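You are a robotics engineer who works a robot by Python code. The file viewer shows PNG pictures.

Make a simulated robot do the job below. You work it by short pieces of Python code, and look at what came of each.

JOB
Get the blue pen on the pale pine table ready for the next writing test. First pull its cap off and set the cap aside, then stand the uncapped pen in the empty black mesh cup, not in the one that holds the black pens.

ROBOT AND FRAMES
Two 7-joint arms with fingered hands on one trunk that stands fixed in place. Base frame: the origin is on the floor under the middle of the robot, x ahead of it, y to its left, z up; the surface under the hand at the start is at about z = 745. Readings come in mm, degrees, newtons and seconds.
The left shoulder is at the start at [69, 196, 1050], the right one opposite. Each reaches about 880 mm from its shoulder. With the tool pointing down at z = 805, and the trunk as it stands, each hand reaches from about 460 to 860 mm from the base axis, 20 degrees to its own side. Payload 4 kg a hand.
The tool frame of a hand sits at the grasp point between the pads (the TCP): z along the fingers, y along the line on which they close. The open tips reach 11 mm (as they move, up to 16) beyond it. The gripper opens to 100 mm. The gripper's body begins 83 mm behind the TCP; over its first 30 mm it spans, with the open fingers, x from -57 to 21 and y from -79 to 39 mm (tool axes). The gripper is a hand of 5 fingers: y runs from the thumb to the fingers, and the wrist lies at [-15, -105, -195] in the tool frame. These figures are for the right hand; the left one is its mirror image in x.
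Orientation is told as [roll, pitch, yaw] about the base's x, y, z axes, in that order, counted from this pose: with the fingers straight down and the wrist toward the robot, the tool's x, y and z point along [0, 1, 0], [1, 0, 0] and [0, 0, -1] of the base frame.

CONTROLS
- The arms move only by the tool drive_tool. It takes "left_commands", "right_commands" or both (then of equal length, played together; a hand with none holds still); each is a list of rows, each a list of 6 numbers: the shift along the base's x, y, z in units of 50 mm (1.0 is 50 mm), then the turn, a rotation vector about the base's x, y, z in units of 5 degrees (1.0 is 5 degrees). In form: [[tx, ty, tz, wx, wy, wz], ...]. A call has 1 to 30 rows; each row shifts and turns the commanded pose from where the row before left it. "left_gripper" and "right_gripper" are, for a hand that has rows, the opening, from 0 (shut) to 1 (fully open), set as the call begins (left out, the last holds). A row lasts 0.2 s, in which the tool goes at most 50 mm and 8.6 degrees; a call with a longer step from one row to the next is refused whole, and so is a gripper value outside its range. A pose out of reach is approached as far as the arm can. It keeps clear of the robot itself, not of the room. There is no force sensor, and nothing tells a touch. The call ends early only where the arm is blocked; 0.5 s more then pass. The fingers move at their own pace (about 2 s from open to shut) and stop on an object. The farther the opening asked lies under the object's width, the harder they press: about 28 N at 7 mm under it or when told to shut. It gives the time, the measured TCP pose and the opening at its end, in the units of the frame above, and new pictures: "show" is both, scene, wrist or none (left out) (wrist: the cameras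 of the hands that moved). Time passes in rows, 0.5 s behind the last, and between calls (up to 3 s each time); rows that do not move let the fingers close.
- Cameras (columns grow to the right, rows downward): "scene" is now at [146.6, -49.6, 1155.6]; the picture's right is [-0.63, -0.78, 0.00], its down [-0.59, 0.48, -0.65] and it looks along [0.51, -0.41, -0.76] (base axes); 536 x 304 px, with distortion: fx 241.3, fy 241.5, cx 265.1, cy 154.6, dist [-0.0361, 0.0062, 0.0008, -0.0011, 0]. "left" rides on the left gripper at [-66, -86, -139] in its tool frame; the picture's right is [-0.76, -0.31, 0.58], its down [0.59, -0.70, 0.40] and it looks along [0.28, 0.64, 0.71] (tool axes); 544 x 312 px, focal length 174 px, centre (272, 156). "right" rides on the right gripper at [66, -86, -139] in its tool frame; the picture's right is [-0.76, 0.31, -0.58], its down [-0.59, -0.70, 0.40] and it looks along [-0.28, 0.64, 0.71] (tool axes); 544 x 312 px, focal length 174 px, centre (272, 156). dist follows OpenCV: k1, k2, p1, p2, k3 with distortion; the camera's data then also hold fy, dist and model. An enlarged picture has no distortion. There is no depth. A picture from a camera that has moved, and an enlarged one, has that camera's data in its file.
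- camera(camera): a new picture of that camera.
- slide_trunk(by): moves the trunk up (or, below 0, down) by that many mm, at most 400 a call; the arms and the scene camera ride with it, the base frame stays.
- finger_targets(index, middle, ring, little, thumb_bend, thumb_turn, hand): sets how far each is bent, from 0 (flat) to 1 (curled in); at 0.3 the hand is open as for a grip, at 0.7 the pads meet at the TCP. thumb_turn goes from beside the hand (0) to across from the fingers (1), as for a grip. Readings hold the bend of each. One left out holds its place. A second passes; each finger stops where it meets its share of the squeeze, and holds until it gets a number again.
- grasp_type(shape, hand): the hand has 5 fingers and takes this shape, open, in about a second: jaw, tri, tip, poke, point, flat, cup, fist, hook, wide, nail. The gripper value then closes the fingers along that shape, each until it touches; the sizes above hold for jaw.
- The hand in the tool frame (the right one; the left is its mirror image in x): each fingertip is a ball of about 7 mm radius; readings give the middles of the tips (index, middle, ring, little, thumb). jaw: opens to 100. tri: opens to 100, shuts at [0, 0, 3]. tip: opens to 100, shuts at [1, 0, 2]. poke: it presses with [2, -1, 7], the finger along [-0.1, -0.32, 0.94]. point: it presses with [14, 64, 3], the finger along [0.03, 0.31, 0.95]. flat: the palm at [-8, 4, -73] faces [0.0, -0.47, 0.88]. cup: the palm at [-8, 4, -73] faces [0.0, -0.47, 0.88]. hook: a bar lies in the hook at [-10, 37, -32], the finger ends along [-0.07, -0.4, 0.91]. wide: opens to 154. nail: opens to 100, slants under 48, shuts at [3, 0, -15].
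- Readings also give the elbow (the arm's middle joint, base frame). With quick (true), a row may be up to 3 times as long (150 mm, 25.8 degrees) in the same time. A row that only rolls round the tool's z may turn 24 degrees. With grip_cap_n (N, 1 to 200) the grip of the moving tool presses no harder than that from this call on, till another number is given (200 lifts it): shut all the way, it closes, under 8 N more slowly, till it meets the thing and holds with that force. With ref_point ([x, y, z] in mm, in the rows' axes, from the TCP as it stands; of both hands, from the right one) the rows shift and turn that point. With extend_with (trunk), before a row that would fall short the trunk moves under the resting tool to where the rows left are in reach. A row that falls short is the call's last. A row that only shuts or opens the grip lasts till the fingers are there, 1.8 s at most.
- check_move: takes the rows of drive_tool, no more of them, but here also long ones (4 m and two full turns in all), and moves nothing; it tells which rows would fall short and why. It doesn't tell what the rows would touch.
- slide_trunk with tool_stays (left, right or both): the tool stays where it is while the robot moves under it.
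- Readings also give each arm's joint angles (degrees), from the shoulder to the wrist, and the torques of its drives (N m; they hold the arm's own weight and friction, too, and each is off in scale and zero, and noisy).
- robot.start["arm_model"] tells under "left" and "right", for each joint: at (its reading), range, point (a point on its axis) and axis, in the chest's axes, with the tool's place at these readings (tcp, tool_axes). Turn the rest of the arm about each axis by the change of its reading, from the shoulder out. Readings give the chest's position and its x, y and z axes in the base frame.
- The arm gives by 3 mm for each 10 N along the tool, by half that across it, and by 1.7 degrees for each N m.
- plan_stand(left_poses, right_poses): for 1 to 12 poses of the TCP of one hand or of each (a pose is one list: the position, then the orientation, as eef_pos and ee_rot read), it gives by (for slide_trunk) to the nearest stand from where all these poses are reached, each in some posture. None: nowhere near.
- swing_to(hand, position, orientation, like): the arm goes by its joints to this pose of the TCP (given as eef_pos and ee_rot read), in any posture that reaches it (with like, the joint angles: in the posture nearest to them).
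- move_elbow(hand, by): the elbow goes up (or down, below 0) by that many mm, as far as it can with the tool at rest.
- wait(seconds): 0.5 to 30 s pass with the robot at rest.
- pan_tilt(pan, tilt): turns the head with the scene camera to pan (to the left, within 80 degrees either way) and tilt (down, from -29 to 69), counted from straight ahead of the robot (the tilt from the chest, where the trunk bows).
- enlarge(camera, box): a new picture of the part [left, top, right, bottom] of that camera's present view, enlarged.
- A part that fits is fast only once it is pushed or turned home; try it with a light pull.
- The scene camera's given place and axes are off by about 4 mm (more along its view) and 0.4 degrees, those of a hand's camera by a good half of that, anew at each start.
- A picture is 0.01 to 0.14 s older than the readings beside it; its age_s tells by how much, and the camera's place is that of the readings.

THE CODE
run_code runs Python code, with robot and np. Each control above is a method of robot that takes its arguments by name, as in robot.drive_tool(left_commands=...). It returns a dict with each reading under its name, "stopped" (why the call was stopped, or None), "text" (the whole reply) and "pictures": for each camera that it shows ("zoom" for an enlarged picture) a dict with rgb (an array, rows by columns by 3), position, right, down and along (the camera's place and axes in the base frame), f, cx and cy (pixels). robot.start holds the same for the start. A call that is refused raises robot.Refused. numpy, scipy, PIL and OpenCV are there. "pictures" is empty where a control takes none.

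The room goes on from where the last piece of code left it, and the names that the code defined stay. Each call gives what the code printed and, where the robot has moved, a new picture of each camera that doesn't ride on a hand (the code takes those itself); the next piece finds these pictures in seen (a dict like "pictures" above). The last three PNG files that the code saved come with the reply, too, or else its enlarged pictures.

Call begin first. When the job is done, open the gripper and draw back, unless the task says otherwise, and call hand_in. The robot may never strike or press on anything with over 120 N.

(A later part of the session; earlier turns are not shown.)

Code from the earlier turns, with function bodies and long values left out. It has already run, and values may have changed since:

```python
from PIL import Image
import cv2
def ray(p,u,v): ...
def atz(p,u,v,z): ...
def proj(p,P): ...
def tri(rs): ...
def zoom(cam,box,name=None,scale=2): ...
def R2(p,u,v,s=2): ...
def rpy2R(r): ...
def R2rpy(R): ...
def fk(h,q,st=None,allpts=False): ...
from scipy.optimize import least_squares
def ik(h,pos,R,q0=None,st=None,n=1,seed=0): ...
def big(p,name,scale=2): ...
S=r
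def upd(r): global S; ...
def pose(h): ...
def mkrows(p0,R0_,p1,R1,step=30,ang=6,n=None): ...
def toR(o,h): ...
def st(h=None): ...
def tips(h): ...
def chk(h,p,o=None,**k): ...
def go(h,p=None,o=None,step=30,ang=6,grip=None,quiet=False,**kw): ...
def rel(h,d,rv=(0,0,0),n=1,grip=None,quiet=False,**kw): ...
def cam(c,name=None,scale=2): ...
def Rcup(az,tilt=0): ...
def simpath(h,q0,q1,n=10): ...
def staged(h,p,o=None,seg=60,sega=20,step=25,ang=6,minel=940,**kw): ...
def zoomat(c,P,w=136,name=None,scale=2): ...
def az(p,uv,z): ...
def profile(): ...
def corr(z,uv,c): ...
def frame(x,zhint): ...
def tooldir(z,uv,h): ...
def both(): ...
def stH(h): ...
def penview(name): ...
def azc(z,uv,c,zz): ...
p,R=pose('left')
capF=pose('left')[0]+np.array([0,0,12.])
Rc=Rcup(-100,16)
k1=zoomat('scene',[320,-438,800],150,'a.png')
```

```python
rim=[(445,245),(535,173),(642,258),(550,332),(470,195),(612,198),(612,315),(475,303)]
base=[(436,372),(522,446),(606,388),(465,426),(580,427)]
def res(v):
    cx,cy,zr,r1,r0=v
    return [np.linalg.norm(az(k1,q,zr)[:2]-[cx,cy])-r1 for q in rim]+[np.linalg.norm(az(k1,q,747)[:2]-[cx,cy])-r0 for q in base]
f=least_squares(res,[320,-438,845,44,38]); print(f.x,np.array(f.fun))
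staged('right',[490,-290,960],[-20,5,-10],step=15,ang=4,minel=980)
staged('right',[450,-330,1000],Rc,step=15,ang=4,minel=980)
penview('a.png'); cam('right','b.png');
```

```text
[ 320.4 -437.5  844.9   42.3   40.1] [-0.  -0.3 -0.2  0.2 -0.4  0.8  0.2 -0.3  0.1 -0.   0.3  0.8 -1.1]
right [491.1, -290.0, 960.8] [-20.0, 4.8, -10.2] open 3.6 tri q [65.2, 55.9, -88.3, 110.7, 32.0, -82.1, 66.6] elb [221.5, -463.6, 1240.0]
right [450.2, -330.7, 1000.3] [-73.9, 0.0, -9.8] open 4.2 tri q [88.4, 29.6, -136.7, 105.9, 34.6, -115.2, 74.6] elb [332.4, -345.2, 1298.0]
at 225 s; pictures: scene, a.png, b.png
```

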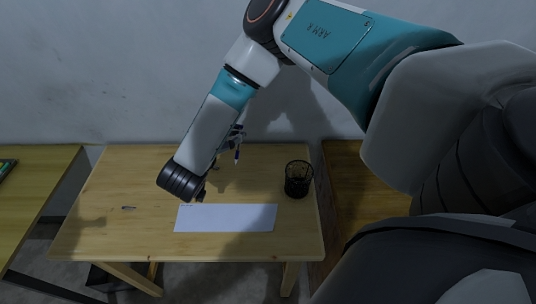

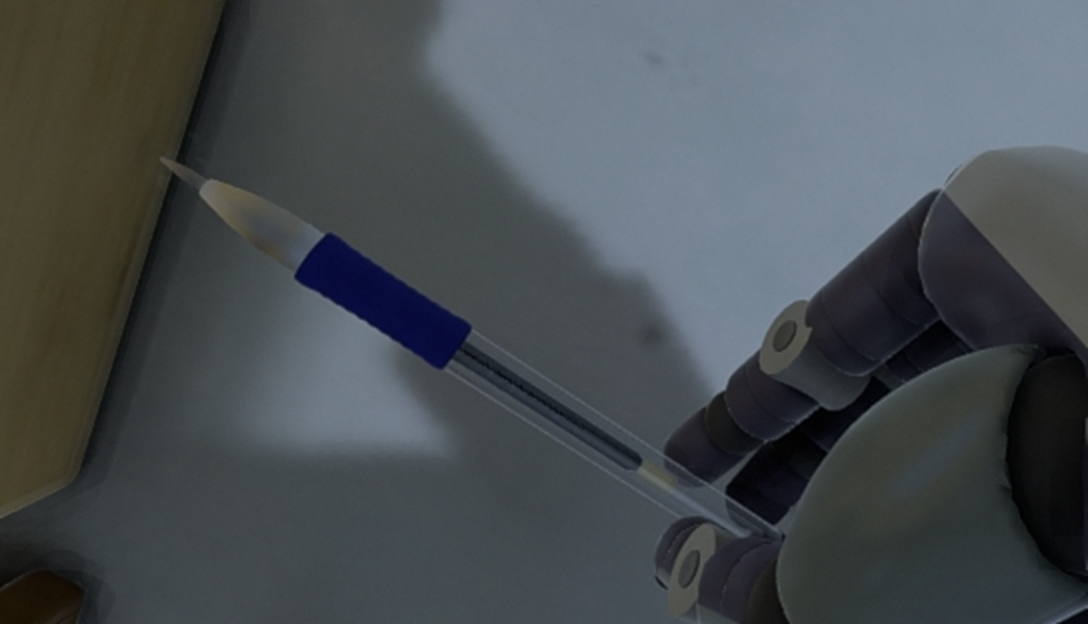

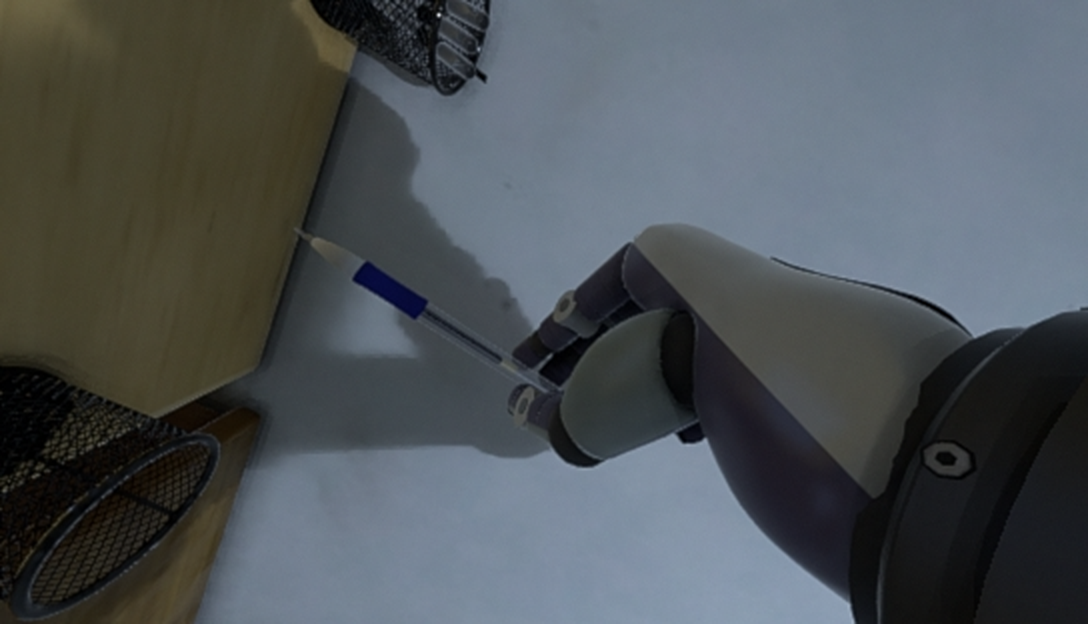

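```python
tipT=np.array([120,-2.8,0.])
cupC=np.array([320.4,-437.5])
def tcp_for(tipP,R): return np.array(tipP,float)-R@tipT
for azm in (-100,-80,-60):
    R=Rcup(azm,16); d=np.array([np.cos(np.radians(azm)),np.sin(np.radians(azm))])
    P1=tcp_for([*(cupC+d*8),880],R); P2=tcp_for([*(cupC-d*18),752],R)
    p,R_=pose('right'); rows=mkrows(p,R_,P1,R,25,5)+mkrows(P1,R,P2,R,25,5)
    print(azm,P1,P2,robot.check_move(right_commands=rows)['text'])
    for P in (P1,P2): print('   ',ik('right',P,R,S['right_joint angles'])[0])
```

```text
-100 [ 316.  -478.4  995.4] [ 320.5 -452.8  867.4] right hand would fall short: row 5 (row 5: joint 3, 6 at its end (1 is at the shoulder); short by 13.0 mm and 0.0 degrees; another posture of the arm reaches the last pose; with extend_with the robot looks for a place from which the rows are in reach)
right fingertips at the last pose, as now bent (base frame): [[330.0, -455.0, 857.0], [329.0, -460.0, 875.0], [311.0, -404.0, 904.0], [314.0, -399.0, 915.0], [310.0, -454.0, 866.0]]
    (np.float64(1.2), array([  87.6,   61.8, -147. ,  125.2,    6.4, -115. ,   72.8]), array([ 199. , -490.8, 1299.3]))
    (np.float64(0.0), array([  51.5,   52.6, -118.8,  102.3,   -2.7, -112.2,   71.5]), array([ 192.4, -452.6, 1177.8]))
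-80 [ 330.3 -477.5  995.4] [ 325.8 -451.9  867.4] every row is in reach
right fingertips at the last pose, as now bent (base frame): [[335.0, -450.0, 857.0], [336.0, -455.0, 875.0], [300.0, -409.0, 904.0], [301.0, -403.0, 915.0], [316.0, -456.0, 866.0]]
    (np.float64(0.0), array([ 34.5,  80.7, -91.6, 128.6, -29.8, -95.8,  47.3]), array([  70.6, -530. , 1262.9]))
    (np.float64(0.0), array([  35. ,   62.2, -104.6,  106.9,  -31.6,  -99.2,   59.7]), array([ 121.9, -486.1, 1176.4]))
-60 [ 343.4 -471.7  995.4] [ 330.4 -449.2  867.4] every row is in reach
right fingertips at the last pose, as now bent (base frame): [[339.0, -445.0, 857.0], [341.0, -449.0, 875.0], [291.0, -418.0, 904.0], [290.0, -412.0, 915.0], [322.0, -457.0, 866.0]]
    (np.float64(0.0), array([  1.4,  88.8, -63.5, 127.4, -47.1, -75.3,  52.4]), array([  37.6, -538.8, 1300.5]))
    (np.float64(0.0), array([  31. ,   69.4, -105.9,  106.8,  -51.2,  -84.4,   62. ]), array([  91.1, -507.2, 1202.3]))
at 225 s; pictures: scene
```

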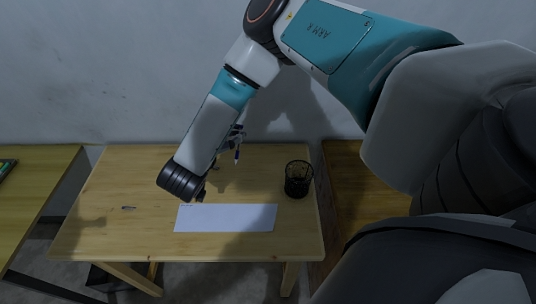

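```python
azm=-75; Rc=Rcup(azm,16); d=np.array([np.cos(np.radians(azm)),np.sin(np.radians(azm))])
P1=tcp_for([*cupC,880],Rc)
staged('right',[420,-370,1000],Rcup(-85,16),step=15,ang=4,minel=1000)
staged('right',P1,Rc,step=15,ang=4,minel=1000)
pr,Rr_=pose('right'); tp=pr+Rr_@tipT; print(tp,S['right_opening'])
k2=zoomat('scene',[*cupC,850],120,'a.png'); k3=zoomat('right',[*cupC,850],260,'b.png')
print(proj(k2,tp)*2,proj(k3,tp)*2)
```

```text
right [419.0, -370.8, 1000.1] [-73.9, 0.3, 4.4] open 4.2 tri q [91.3, 39.8, -146.6, 120.1, 14.6, -112.3, 73.2] elb [297.7, -404.5, 1309.1]
right [332.3, -469.4, 995.7] [-74.1, 0.1, 15.3] open 5.0 tri q [78.2, 78.5, -141.2, 130.0, -30.4, -97.0, 54.6] elb [106.7, -530.0, 1290.7]
[ 320.7 -438.5  880.3] 5.0
[551.8 255. ] [643.9 397.3]
at 230 s; pictures: scene, a.png, b.png
```

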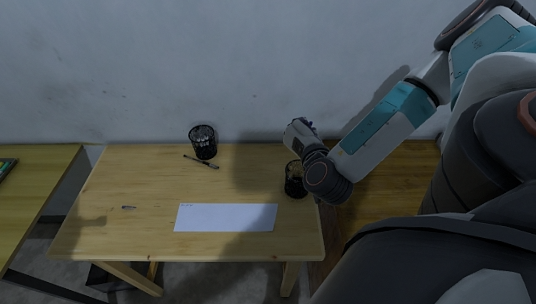

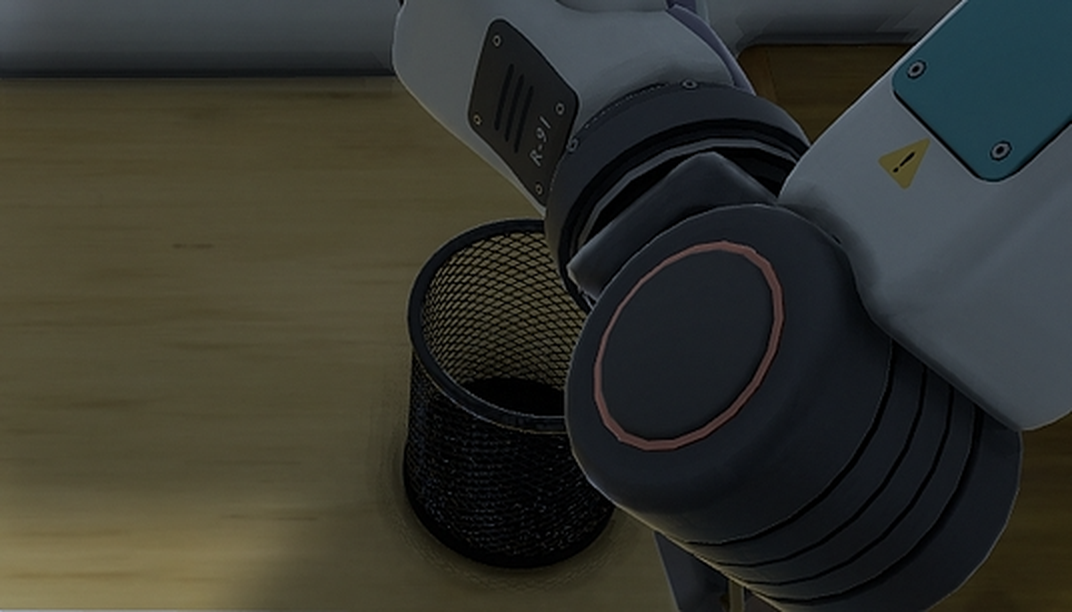

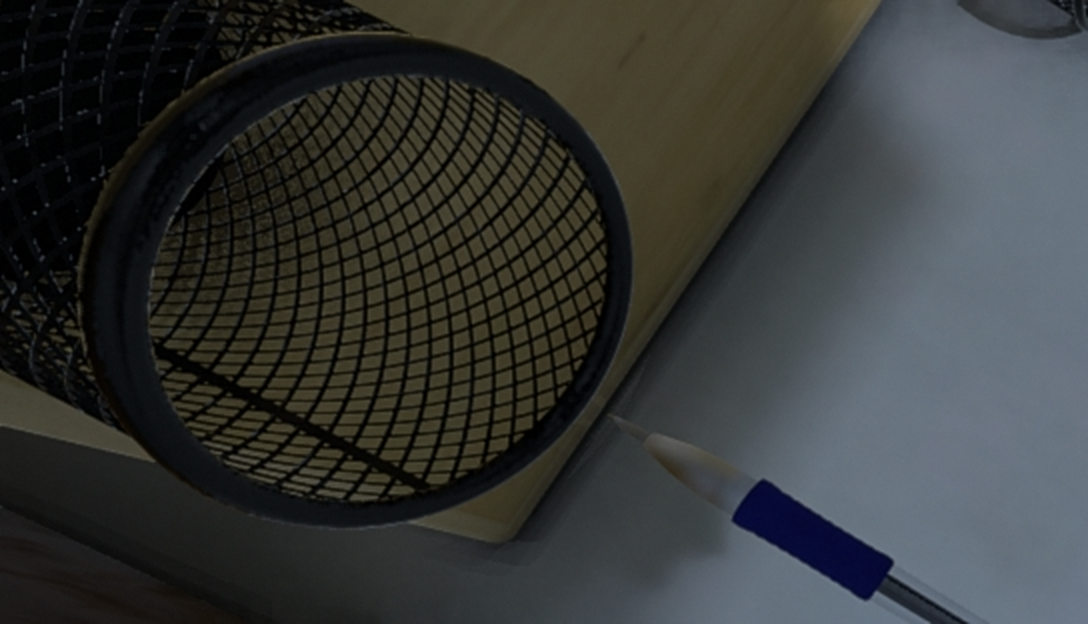

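```python
r=upd(robot.wait(seconds=0.5)); st('right')
pv=penview('a.png')
pr,Rr_=pose('right')
o,dd=corr(pv,(165,158),'right'); ot=Rr_.T@(o-pr); dt=Rr_.T@dd; print(ot,dt*100)
for zt in (-5,0,5,10): print(zt,ot+dt*(zt-ot[2])/dt[2])
rim3=[(115,290),(370,55),(620,265),(350,513),(185,145),(560,120),(560,425),(175,445)]
f=least_squares(lambda v:[np.linalg.norm(azc(k3,q,'right',v[2])[:2]-v[:2])-42.3 for q in rim3],[320,-438,845]); print(f.x,np.array(f.fun))
print(k3['position'],pv['position'])
```

```text
right [330.3, -468.9, 995.6] [-74.1, 0.1, 15.2] open 5.0 tri q [78.2, 78.5, -141.3, 130.0, -30.3, -97.1, 54.6] elb [104.5, -528.5, 1291.9]
[  67.1  -85.9 -137.5] [31.7 47.5 82.1]
-5 [118.2  -9.2  -5. ]
0 [120.2  -6.3   0. ]
5 [122.1  -3.4   5. ]
10 [124.   -0.5  10. ]
[ 318.1 -438.9  843.1] [ 0.4 -0.  -0.4 -0.6 -0.1  0.   0.7  0.1]
[ 208.  -344.9  969. ] [ 207.9 -346.1  968.9]
at 230 s; pictures: scene, a.png
```

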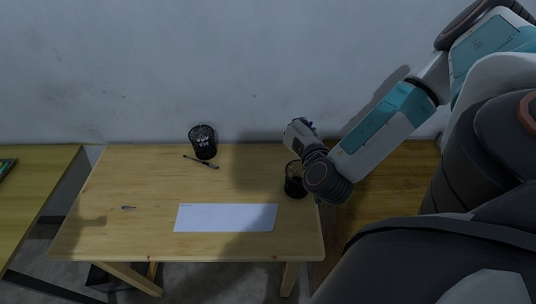

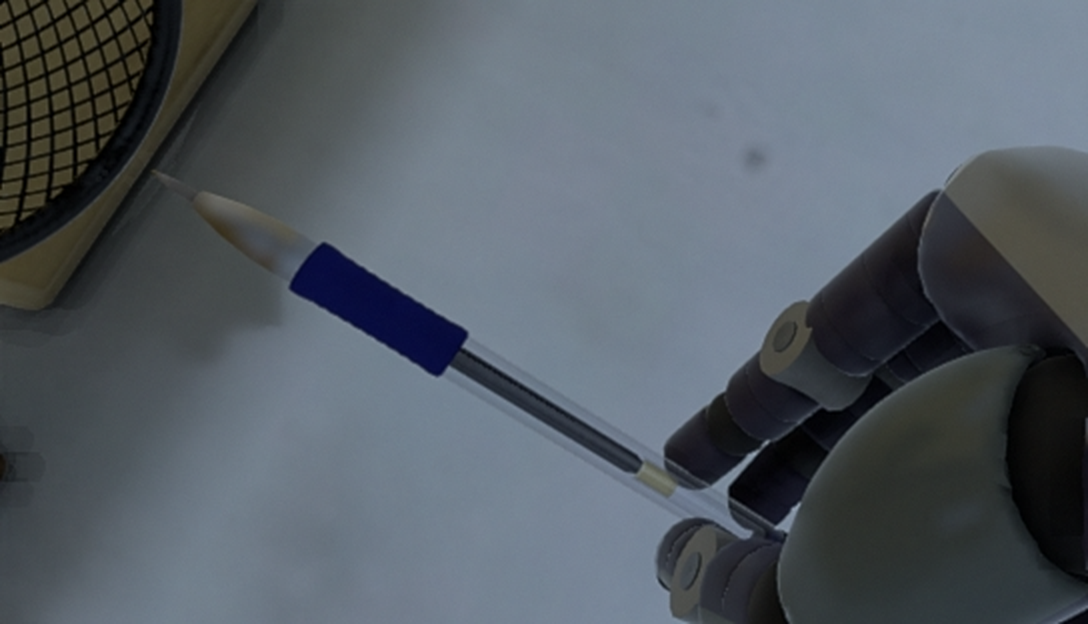

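```python
tipT=np.array([121,-6,3.]); cupC=np.array([319,-438.3])
staged('right',tcp_for([*(cupC-d*1),830],Rc),Rc,step=12,minel=1000)
staged('right',tcp_for([*(cupC-d*1),775],Rc),Rc,step=10,minel=1000)
k4=cam('right','a.png'); k5=zoomat('scene',[*cupC,850],120,'b.png'); pv=penview('c.png')
```

```text
right [333.8, -465.6, 945.5] [-74.1, 0.0, 15.3] open 5.0 tri q [64.9, 71.6, -133.3, 121.7, -30.3, -98.9, 60.0] elb [132.5, -513.0, 1258.5]
right [332.2, -464.7, 893.3] [-73.8, 0.0, 14.7] open 4.2 tri q [49.6, 66.5, -121.3, 111.8, -31.7, -97.4, 63.2] elb [134.8, -501.2, 1215.6]
at 233 s; pictures: scene, a.png, b.png, c.png
```

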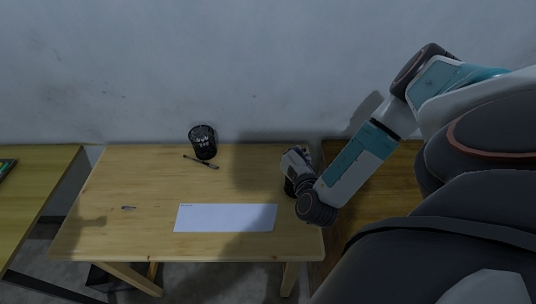

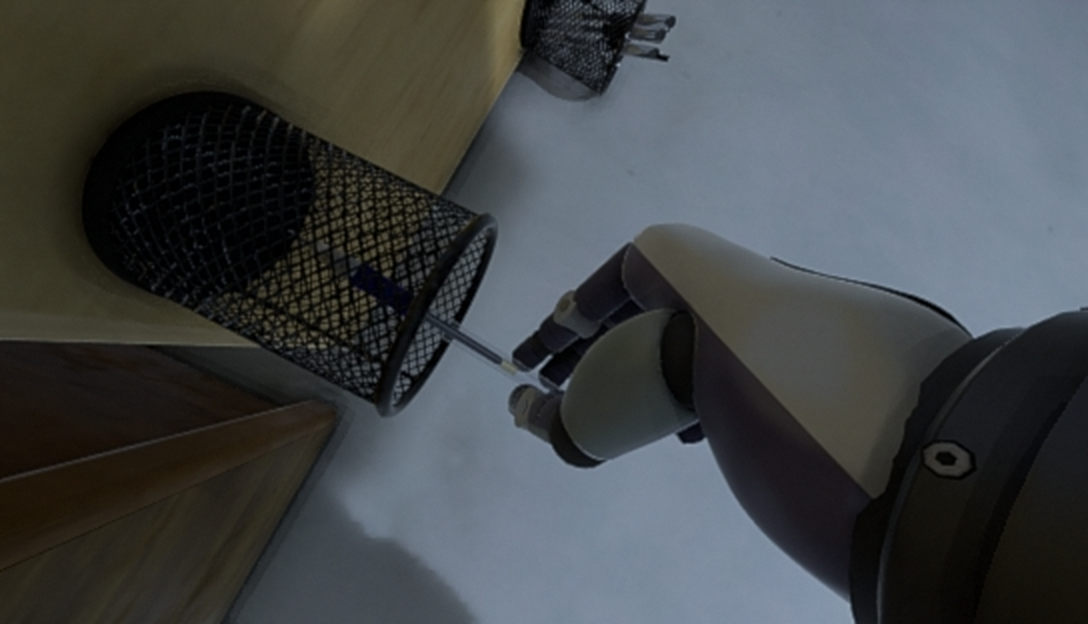

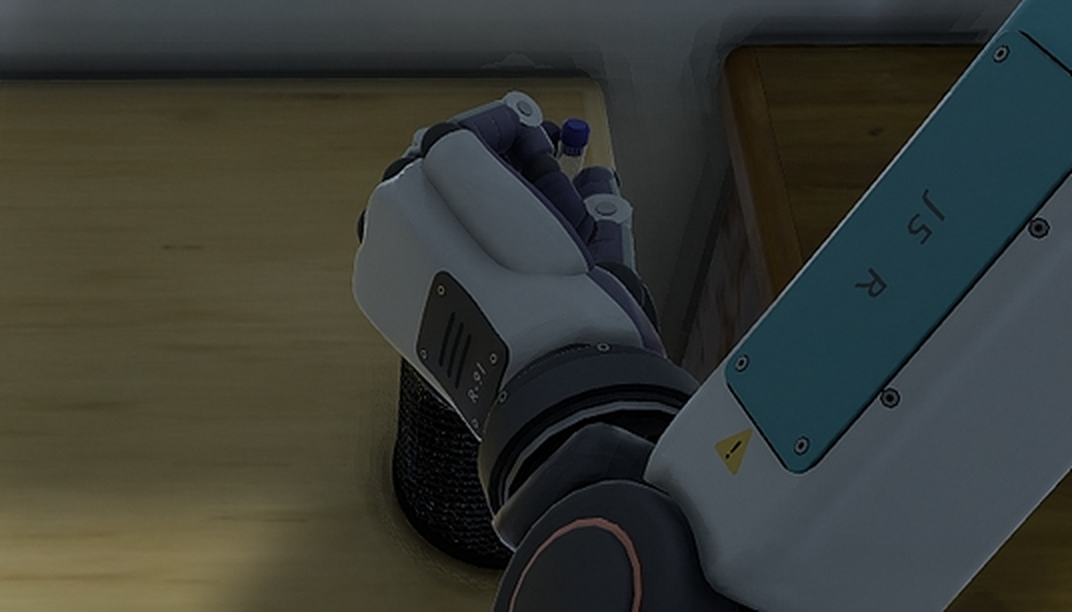

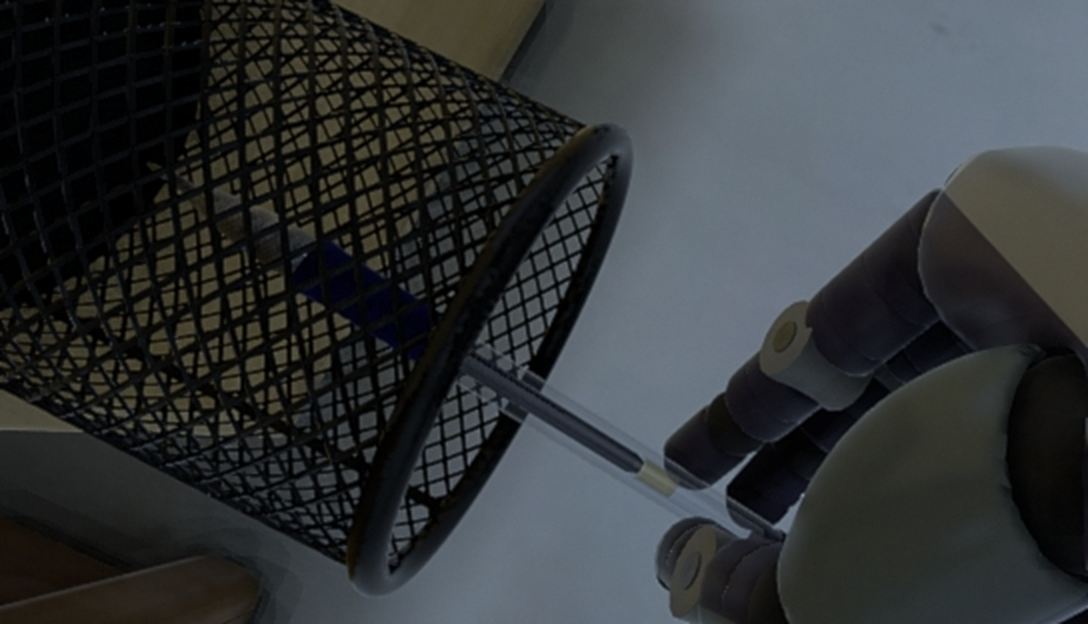

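```python
rel('right',[0,0,-19],n=4)
k4=zoom('right',[150,70,370,196],'a.png'); k6=zoom('right',[30,30,290,179],'b.png')
pr,Rr_=pose('right'); print(pr+Rr_@tipT,[ (pr+Rr_@np.array(t)) for t in S['right_fingertips']], k4['position'])
```

```text
right [332.0, -466.0, 874.2] [-73.9, -0.2, 14.7] open 4.2 tri q [47.5, 64.0, -120.8, 107.8, -31.5, -97.1, 65.2] elb [140.0, -492.9, 1202.2]
[ 318.8 -437.8  757.1] [array([ 339.5, -463.6,  865.6]), array([ 343.5, -468.9,  882.2]), array([ 300.8, -425.3,  911.1]), array([ 302.3, -420.7,  922.7]), array([ 322.3, -471.4,  872.6])] [ 209.9 -341.6  849.8]
at 234 s; pictures: scene, a.png, b.png
```

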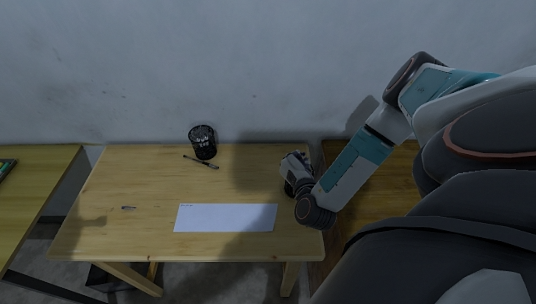

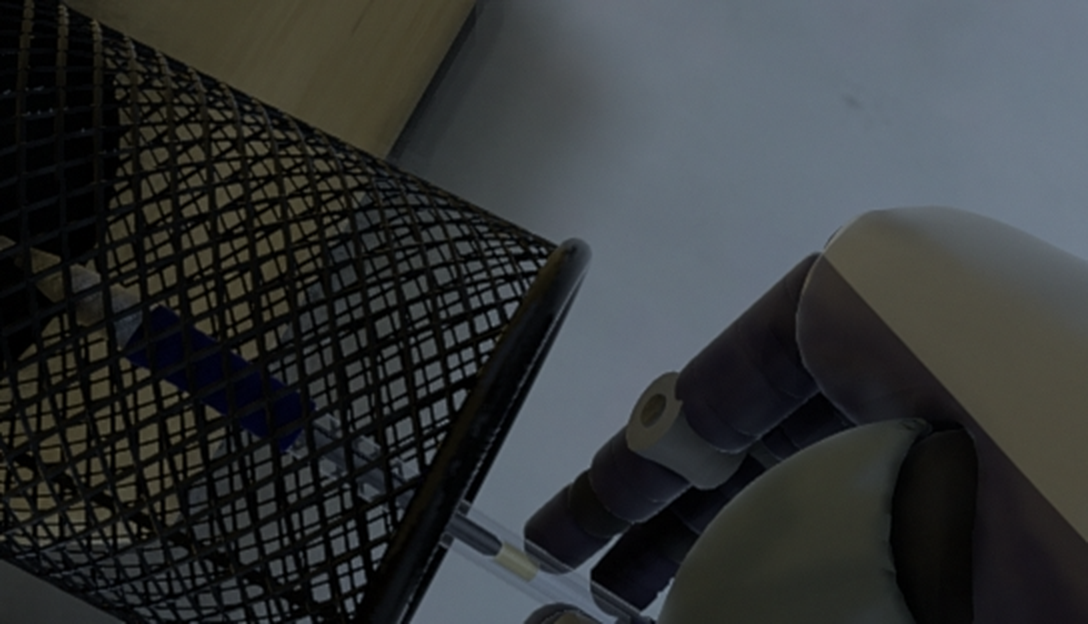

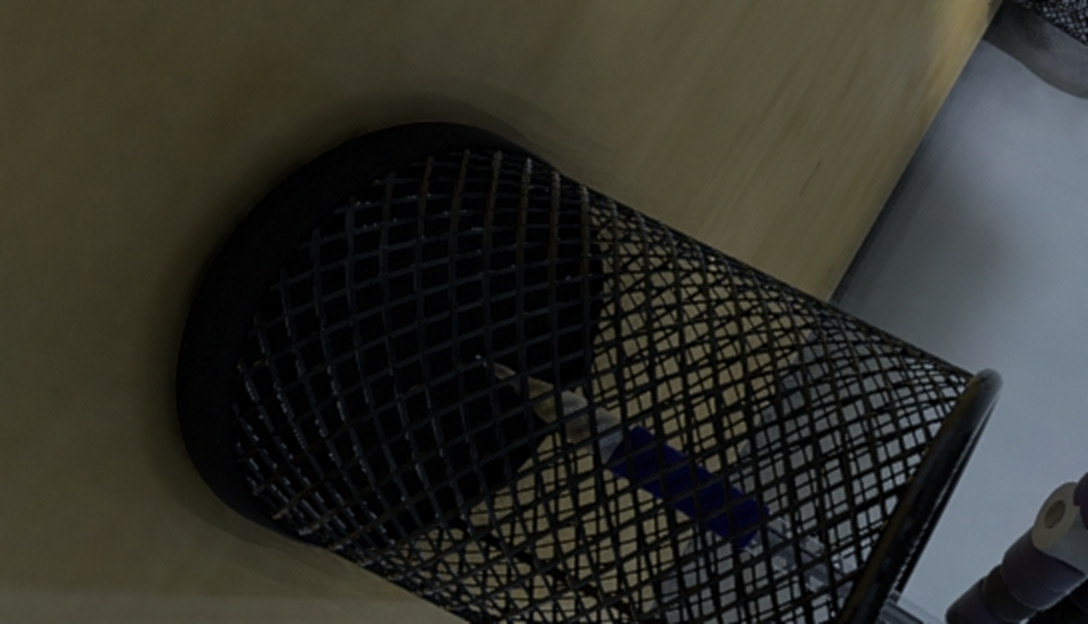

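```python
rel('right',[0,0,-6],n=3); print(S['right_joint torques'])
zoom('right',[60,50,360,222],'a.png')
rel('right',[0,0,0],grip=0.28); rel('right',[0,0,0],n=4); tips('right')
zoom('right',[60,50,360,222],'b.png'); zoomat('scene',[*cupC,860],90,'c.png');
```

```text
right [332.6, -466.7, 868.5] [-73.9, -0.2, 14.7] open 4.2 tri q [46.8, 63.3, -120.6, 106.6, -31.4, -97.0, 65.7] elb [140.9, -491.2, 1198.4]
[6.29, 7.99, 2.85, 0.04, -0.59, -0.91, 0.14]
right [332.6, -466.4, 868.5] [-73.8, -0.1, 14.8] open 27.6 tri q [46.8, 63.3, -120.6, 106.6, -31.4, -97.0, 65.7] elb [140.9, -491.2, 1198.4]
right [332.5, -466.4, 868.5] [-73.8, -0.1, 14.8] open 27.6 tri q [46.8, 63.3, -120.6, 106.6, -31.4, -97.0, 65.7] elb [139.4, -493.9, 1199.7]
right tips [[9.4, 21.4, 4.1], [-8.3, 21.2, 4.3], [-22.6, -16.1, -41.0], [-32.8, -16.3, -50.1], [0.0, -22.0, 3.1]] bend [0.59, 0.59, 0.94, 0.96, 0.59, 1.0]
at 238 s; pictures: scene, a.png, b.png, c.png
```

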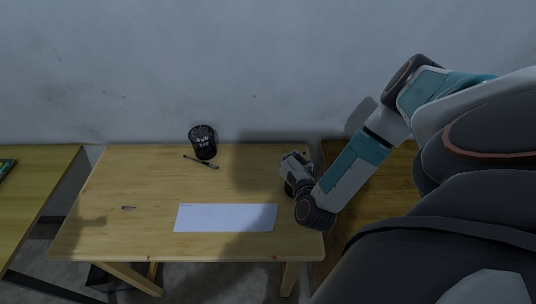

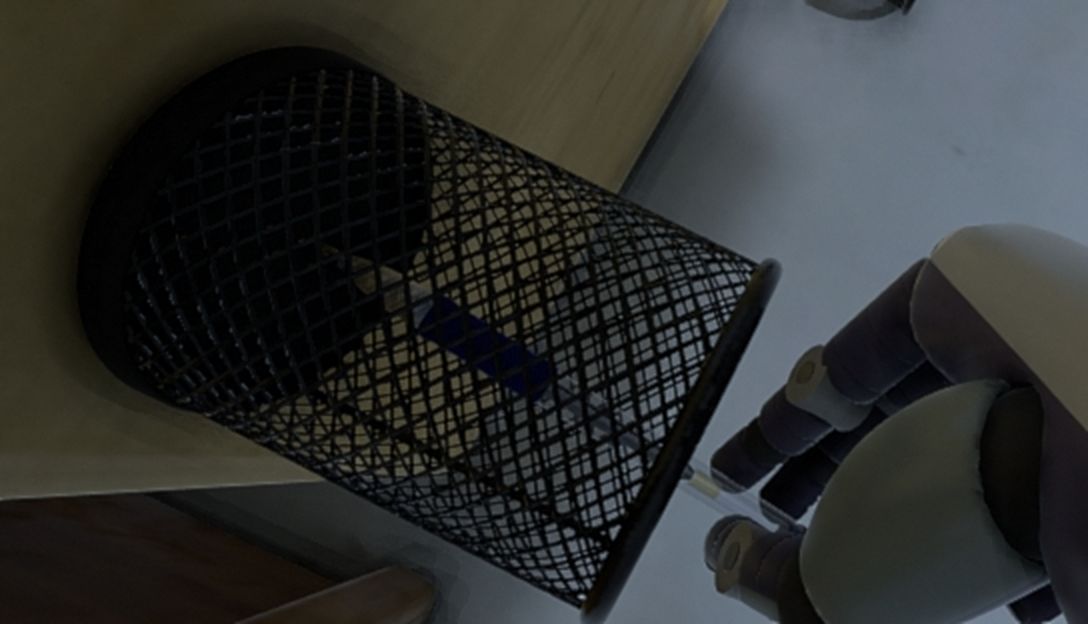

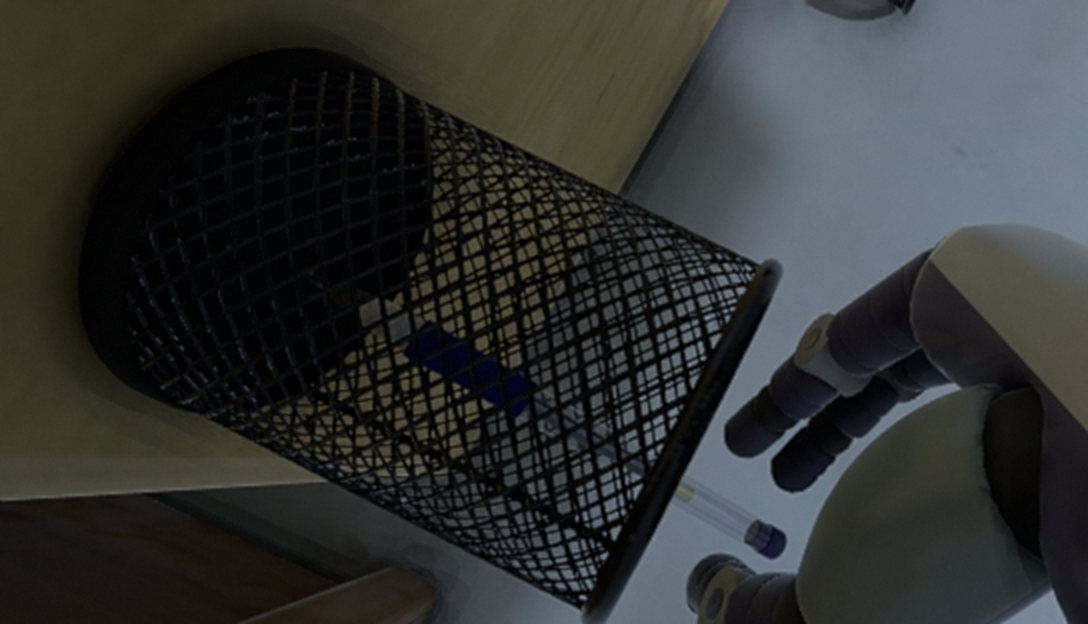

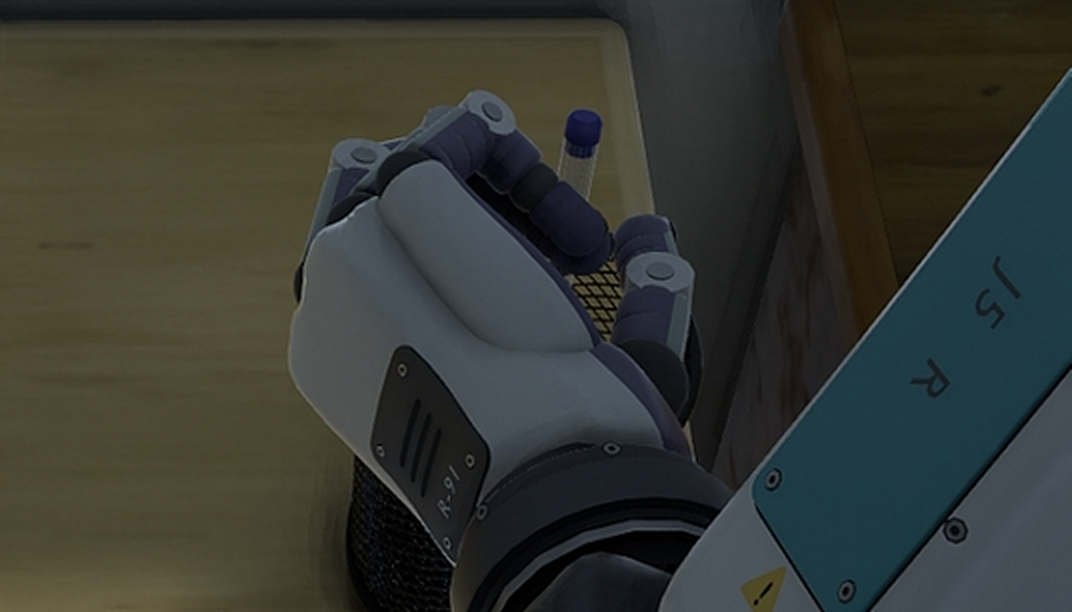

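```python
pr,Rr_=pose('right')
rel('right',Rr_@[0,0,-18]+np.array([0,0,22]),n=4)
rel('right',Rr_@[0,0,-10]+np.array([0,0,70]),n=5)
staged('right',[400,-340,1040],Rcup(-70,30),step=20,minel=1000)
upd(robot.grasp_type(shape='jaw',hand='right')); upd(robot.grasp_type(shape='jaw',hand='left'))
rel('right',[0,0,0],grip=1.0,quiet=True,grip_cap_n=200); rel('left',[0,0,0],grip=1.0,quiet=True,grip_cap_n=200)
upd(robot.wait(seconds=2)); st()
zoomat('scene',[*cupC,820],110,'a.png'); cam('right','b.png'); pF=cam('scene','c.png')
```

```text
right [327.4, -449.3, 896.5] [-73.8, -0.1, 14.8] open 27.6 tri q [48.0, 65.3, -119.9, 113.5, -32.0, -100.1, 61.6] elb [136.6, -497.9, 1209.6]
right [325.9, -438.0, 969.5] [-73.8, -0.1, 14.8] open 27.6 tri q [52.3, 74.0, -117.2, 127.9, -32.7, -101.3, 52.0] elb [107.3, -520.3, 1249.9]
right [402.3, -340.2, 1038.6] [-60.1, 0.1, 20.1] open 27.6 tri q [65.0, 69.5, -105.5, 138.9, -10.1, -96.5, 41.5] elb [153.6, -506.1, 1262.8]
left [559.7, 229.3, 1079.0] [-0.1, -20.1, -19.9] open 99.0 jaw q [22.9, 46.2, -18.3, 113.7, 42.8, -57.2, 13.4] elb [143.2, 435.8, 1121.4]
right [402.1, -340.6, 1038.6] [-60.1, 0.1, 20.1] open 100.3 jaw q [65.0, 69.5, -105.5, 138.9, -10.2, -96.5, 41.5] elb [153.6, -506.1, 1262.8]
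at 248 s; pictures: scene, a.png, b.png, c.png
```

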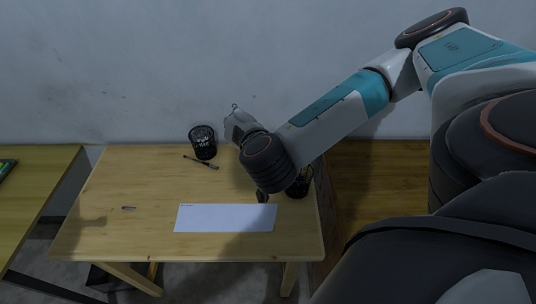

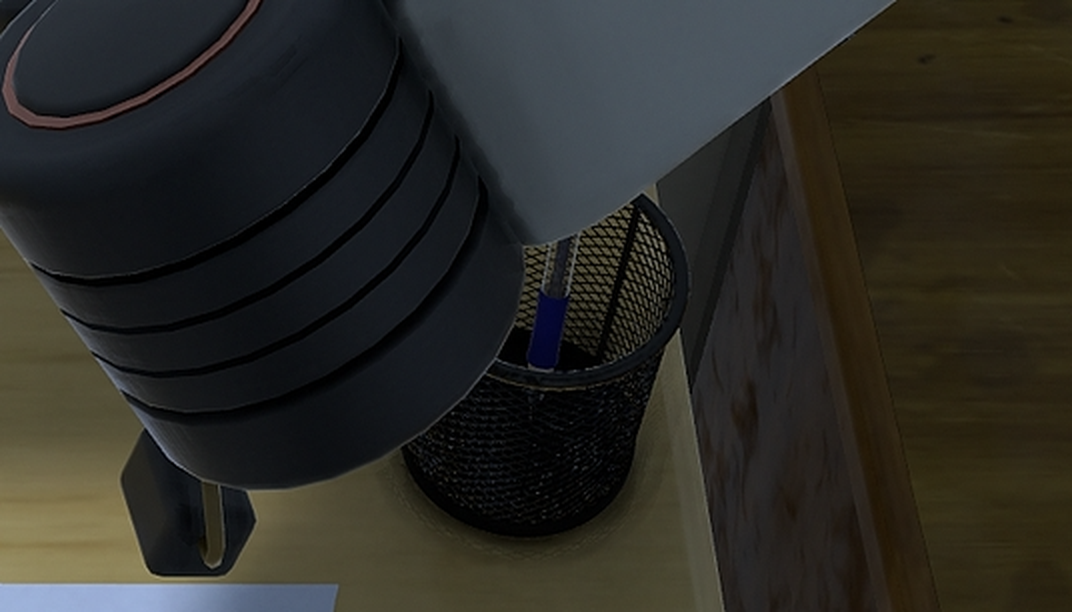

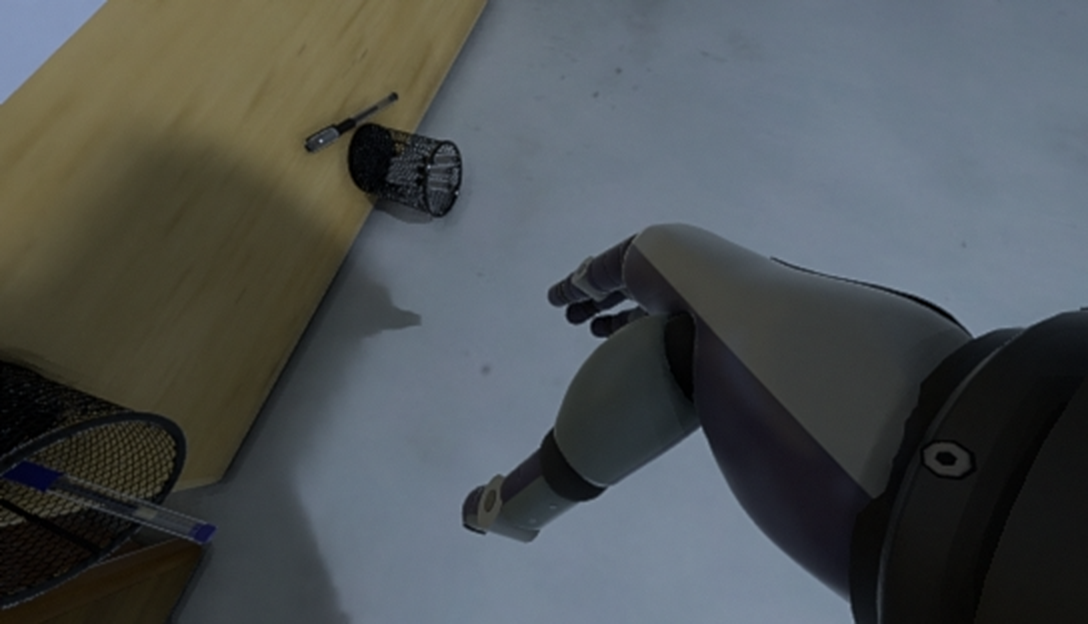

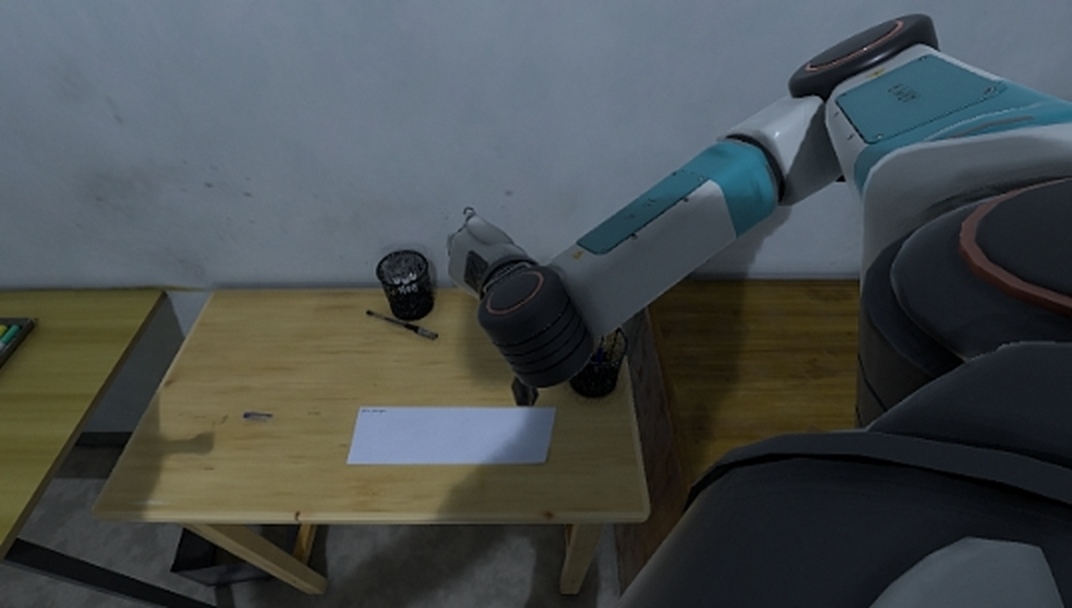

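```python
staged('right',[500,-230,1080],[-25,0,15],step=20,minel=1000)
upd(robot.wait(seconds=2))
kF=zoomat('scene',[*cupC,820],110,'a.png'); pF=cam('scene')
im=cv2.resize(pF['rgb'],None,fx=2,fy=2,interpolation=cv2.INTER_CUBIC)
for P in ([710.5,-248.5,745],[572.6,-307.2,745],[548.3,-129.3,745],[325.4,-352.4,745],[273.5,-276.5,745],[480.6,-64.2,745],[666.6,-319.6,745],[320.1,-439.5,745]):
    q=proj(pF,P)*2; cv2.circle(im,(int(q[0]),int(q[1])),2,(255,0,0),-1)
Image.fromarray(im).save('b.png')
zoomat('scene',capF,60,'c.png');
```

```text
right [497.7, -229.5, 1081.4] [-24.8, 0.0, 15.1] open 100.3 jaw q [76.3, 57.8, -85.5, 124.8, 35.9, -82.4, 47.2] elb [226.2, -470.4, 1280.9]
at 253 s; pictures: scene, a.png, b.png, c.png
```

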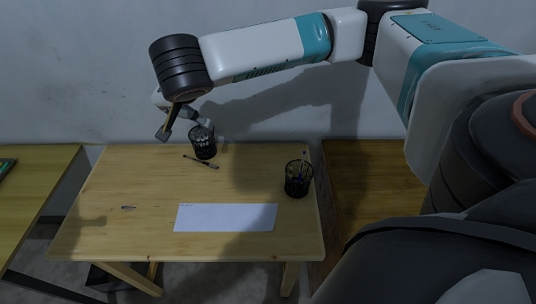

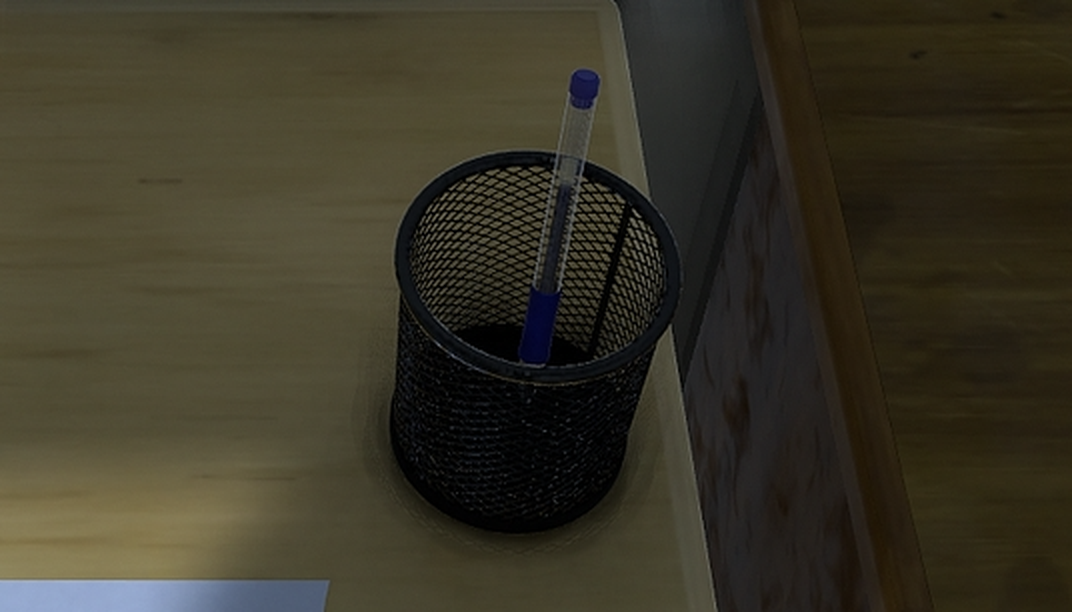

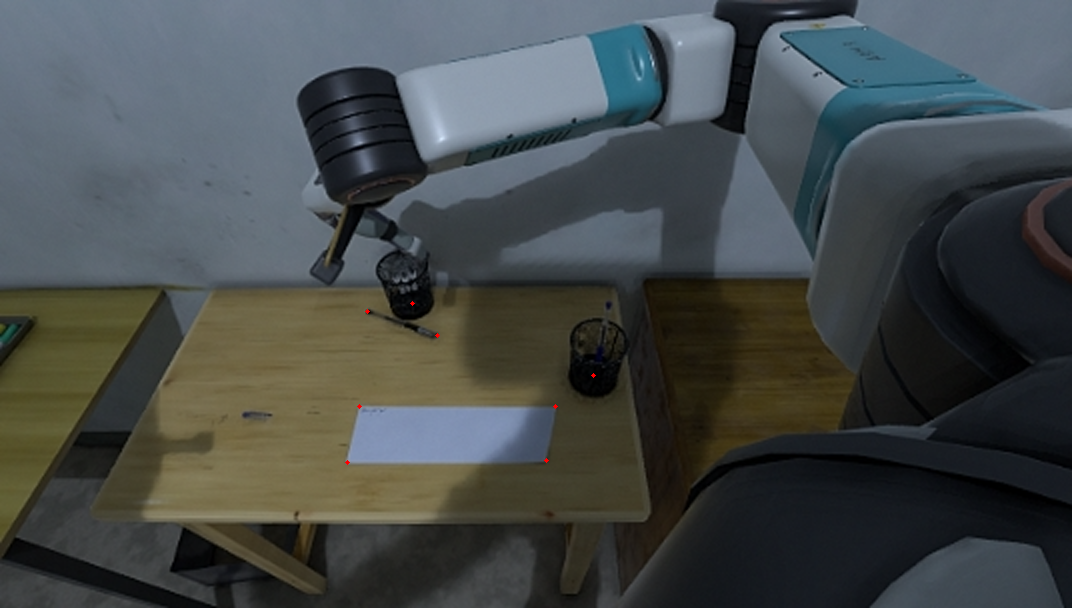

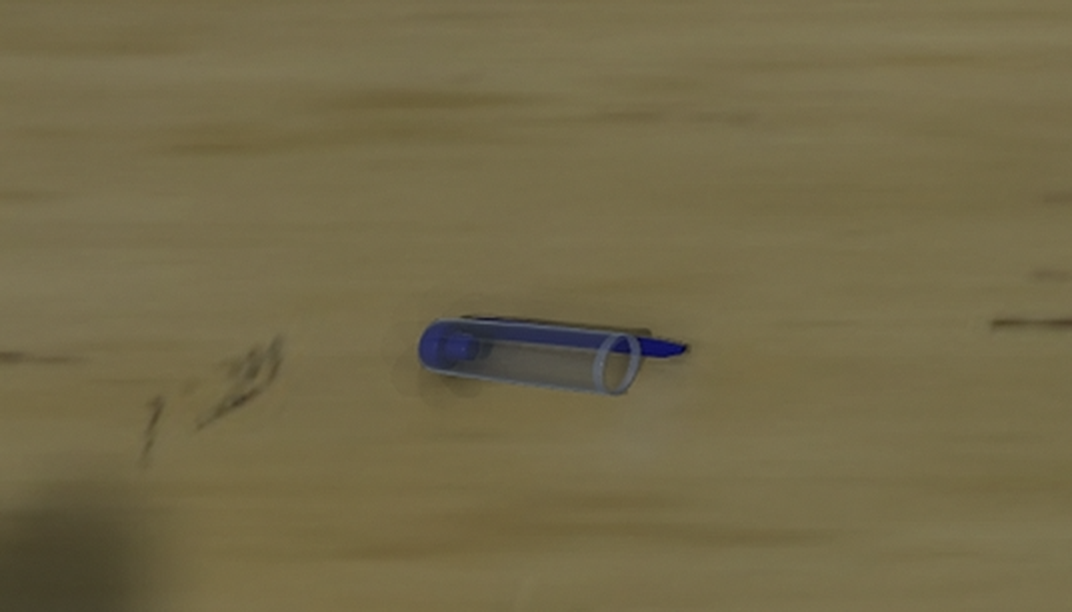

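Request:
hand_in()

```text
Handed in.
```

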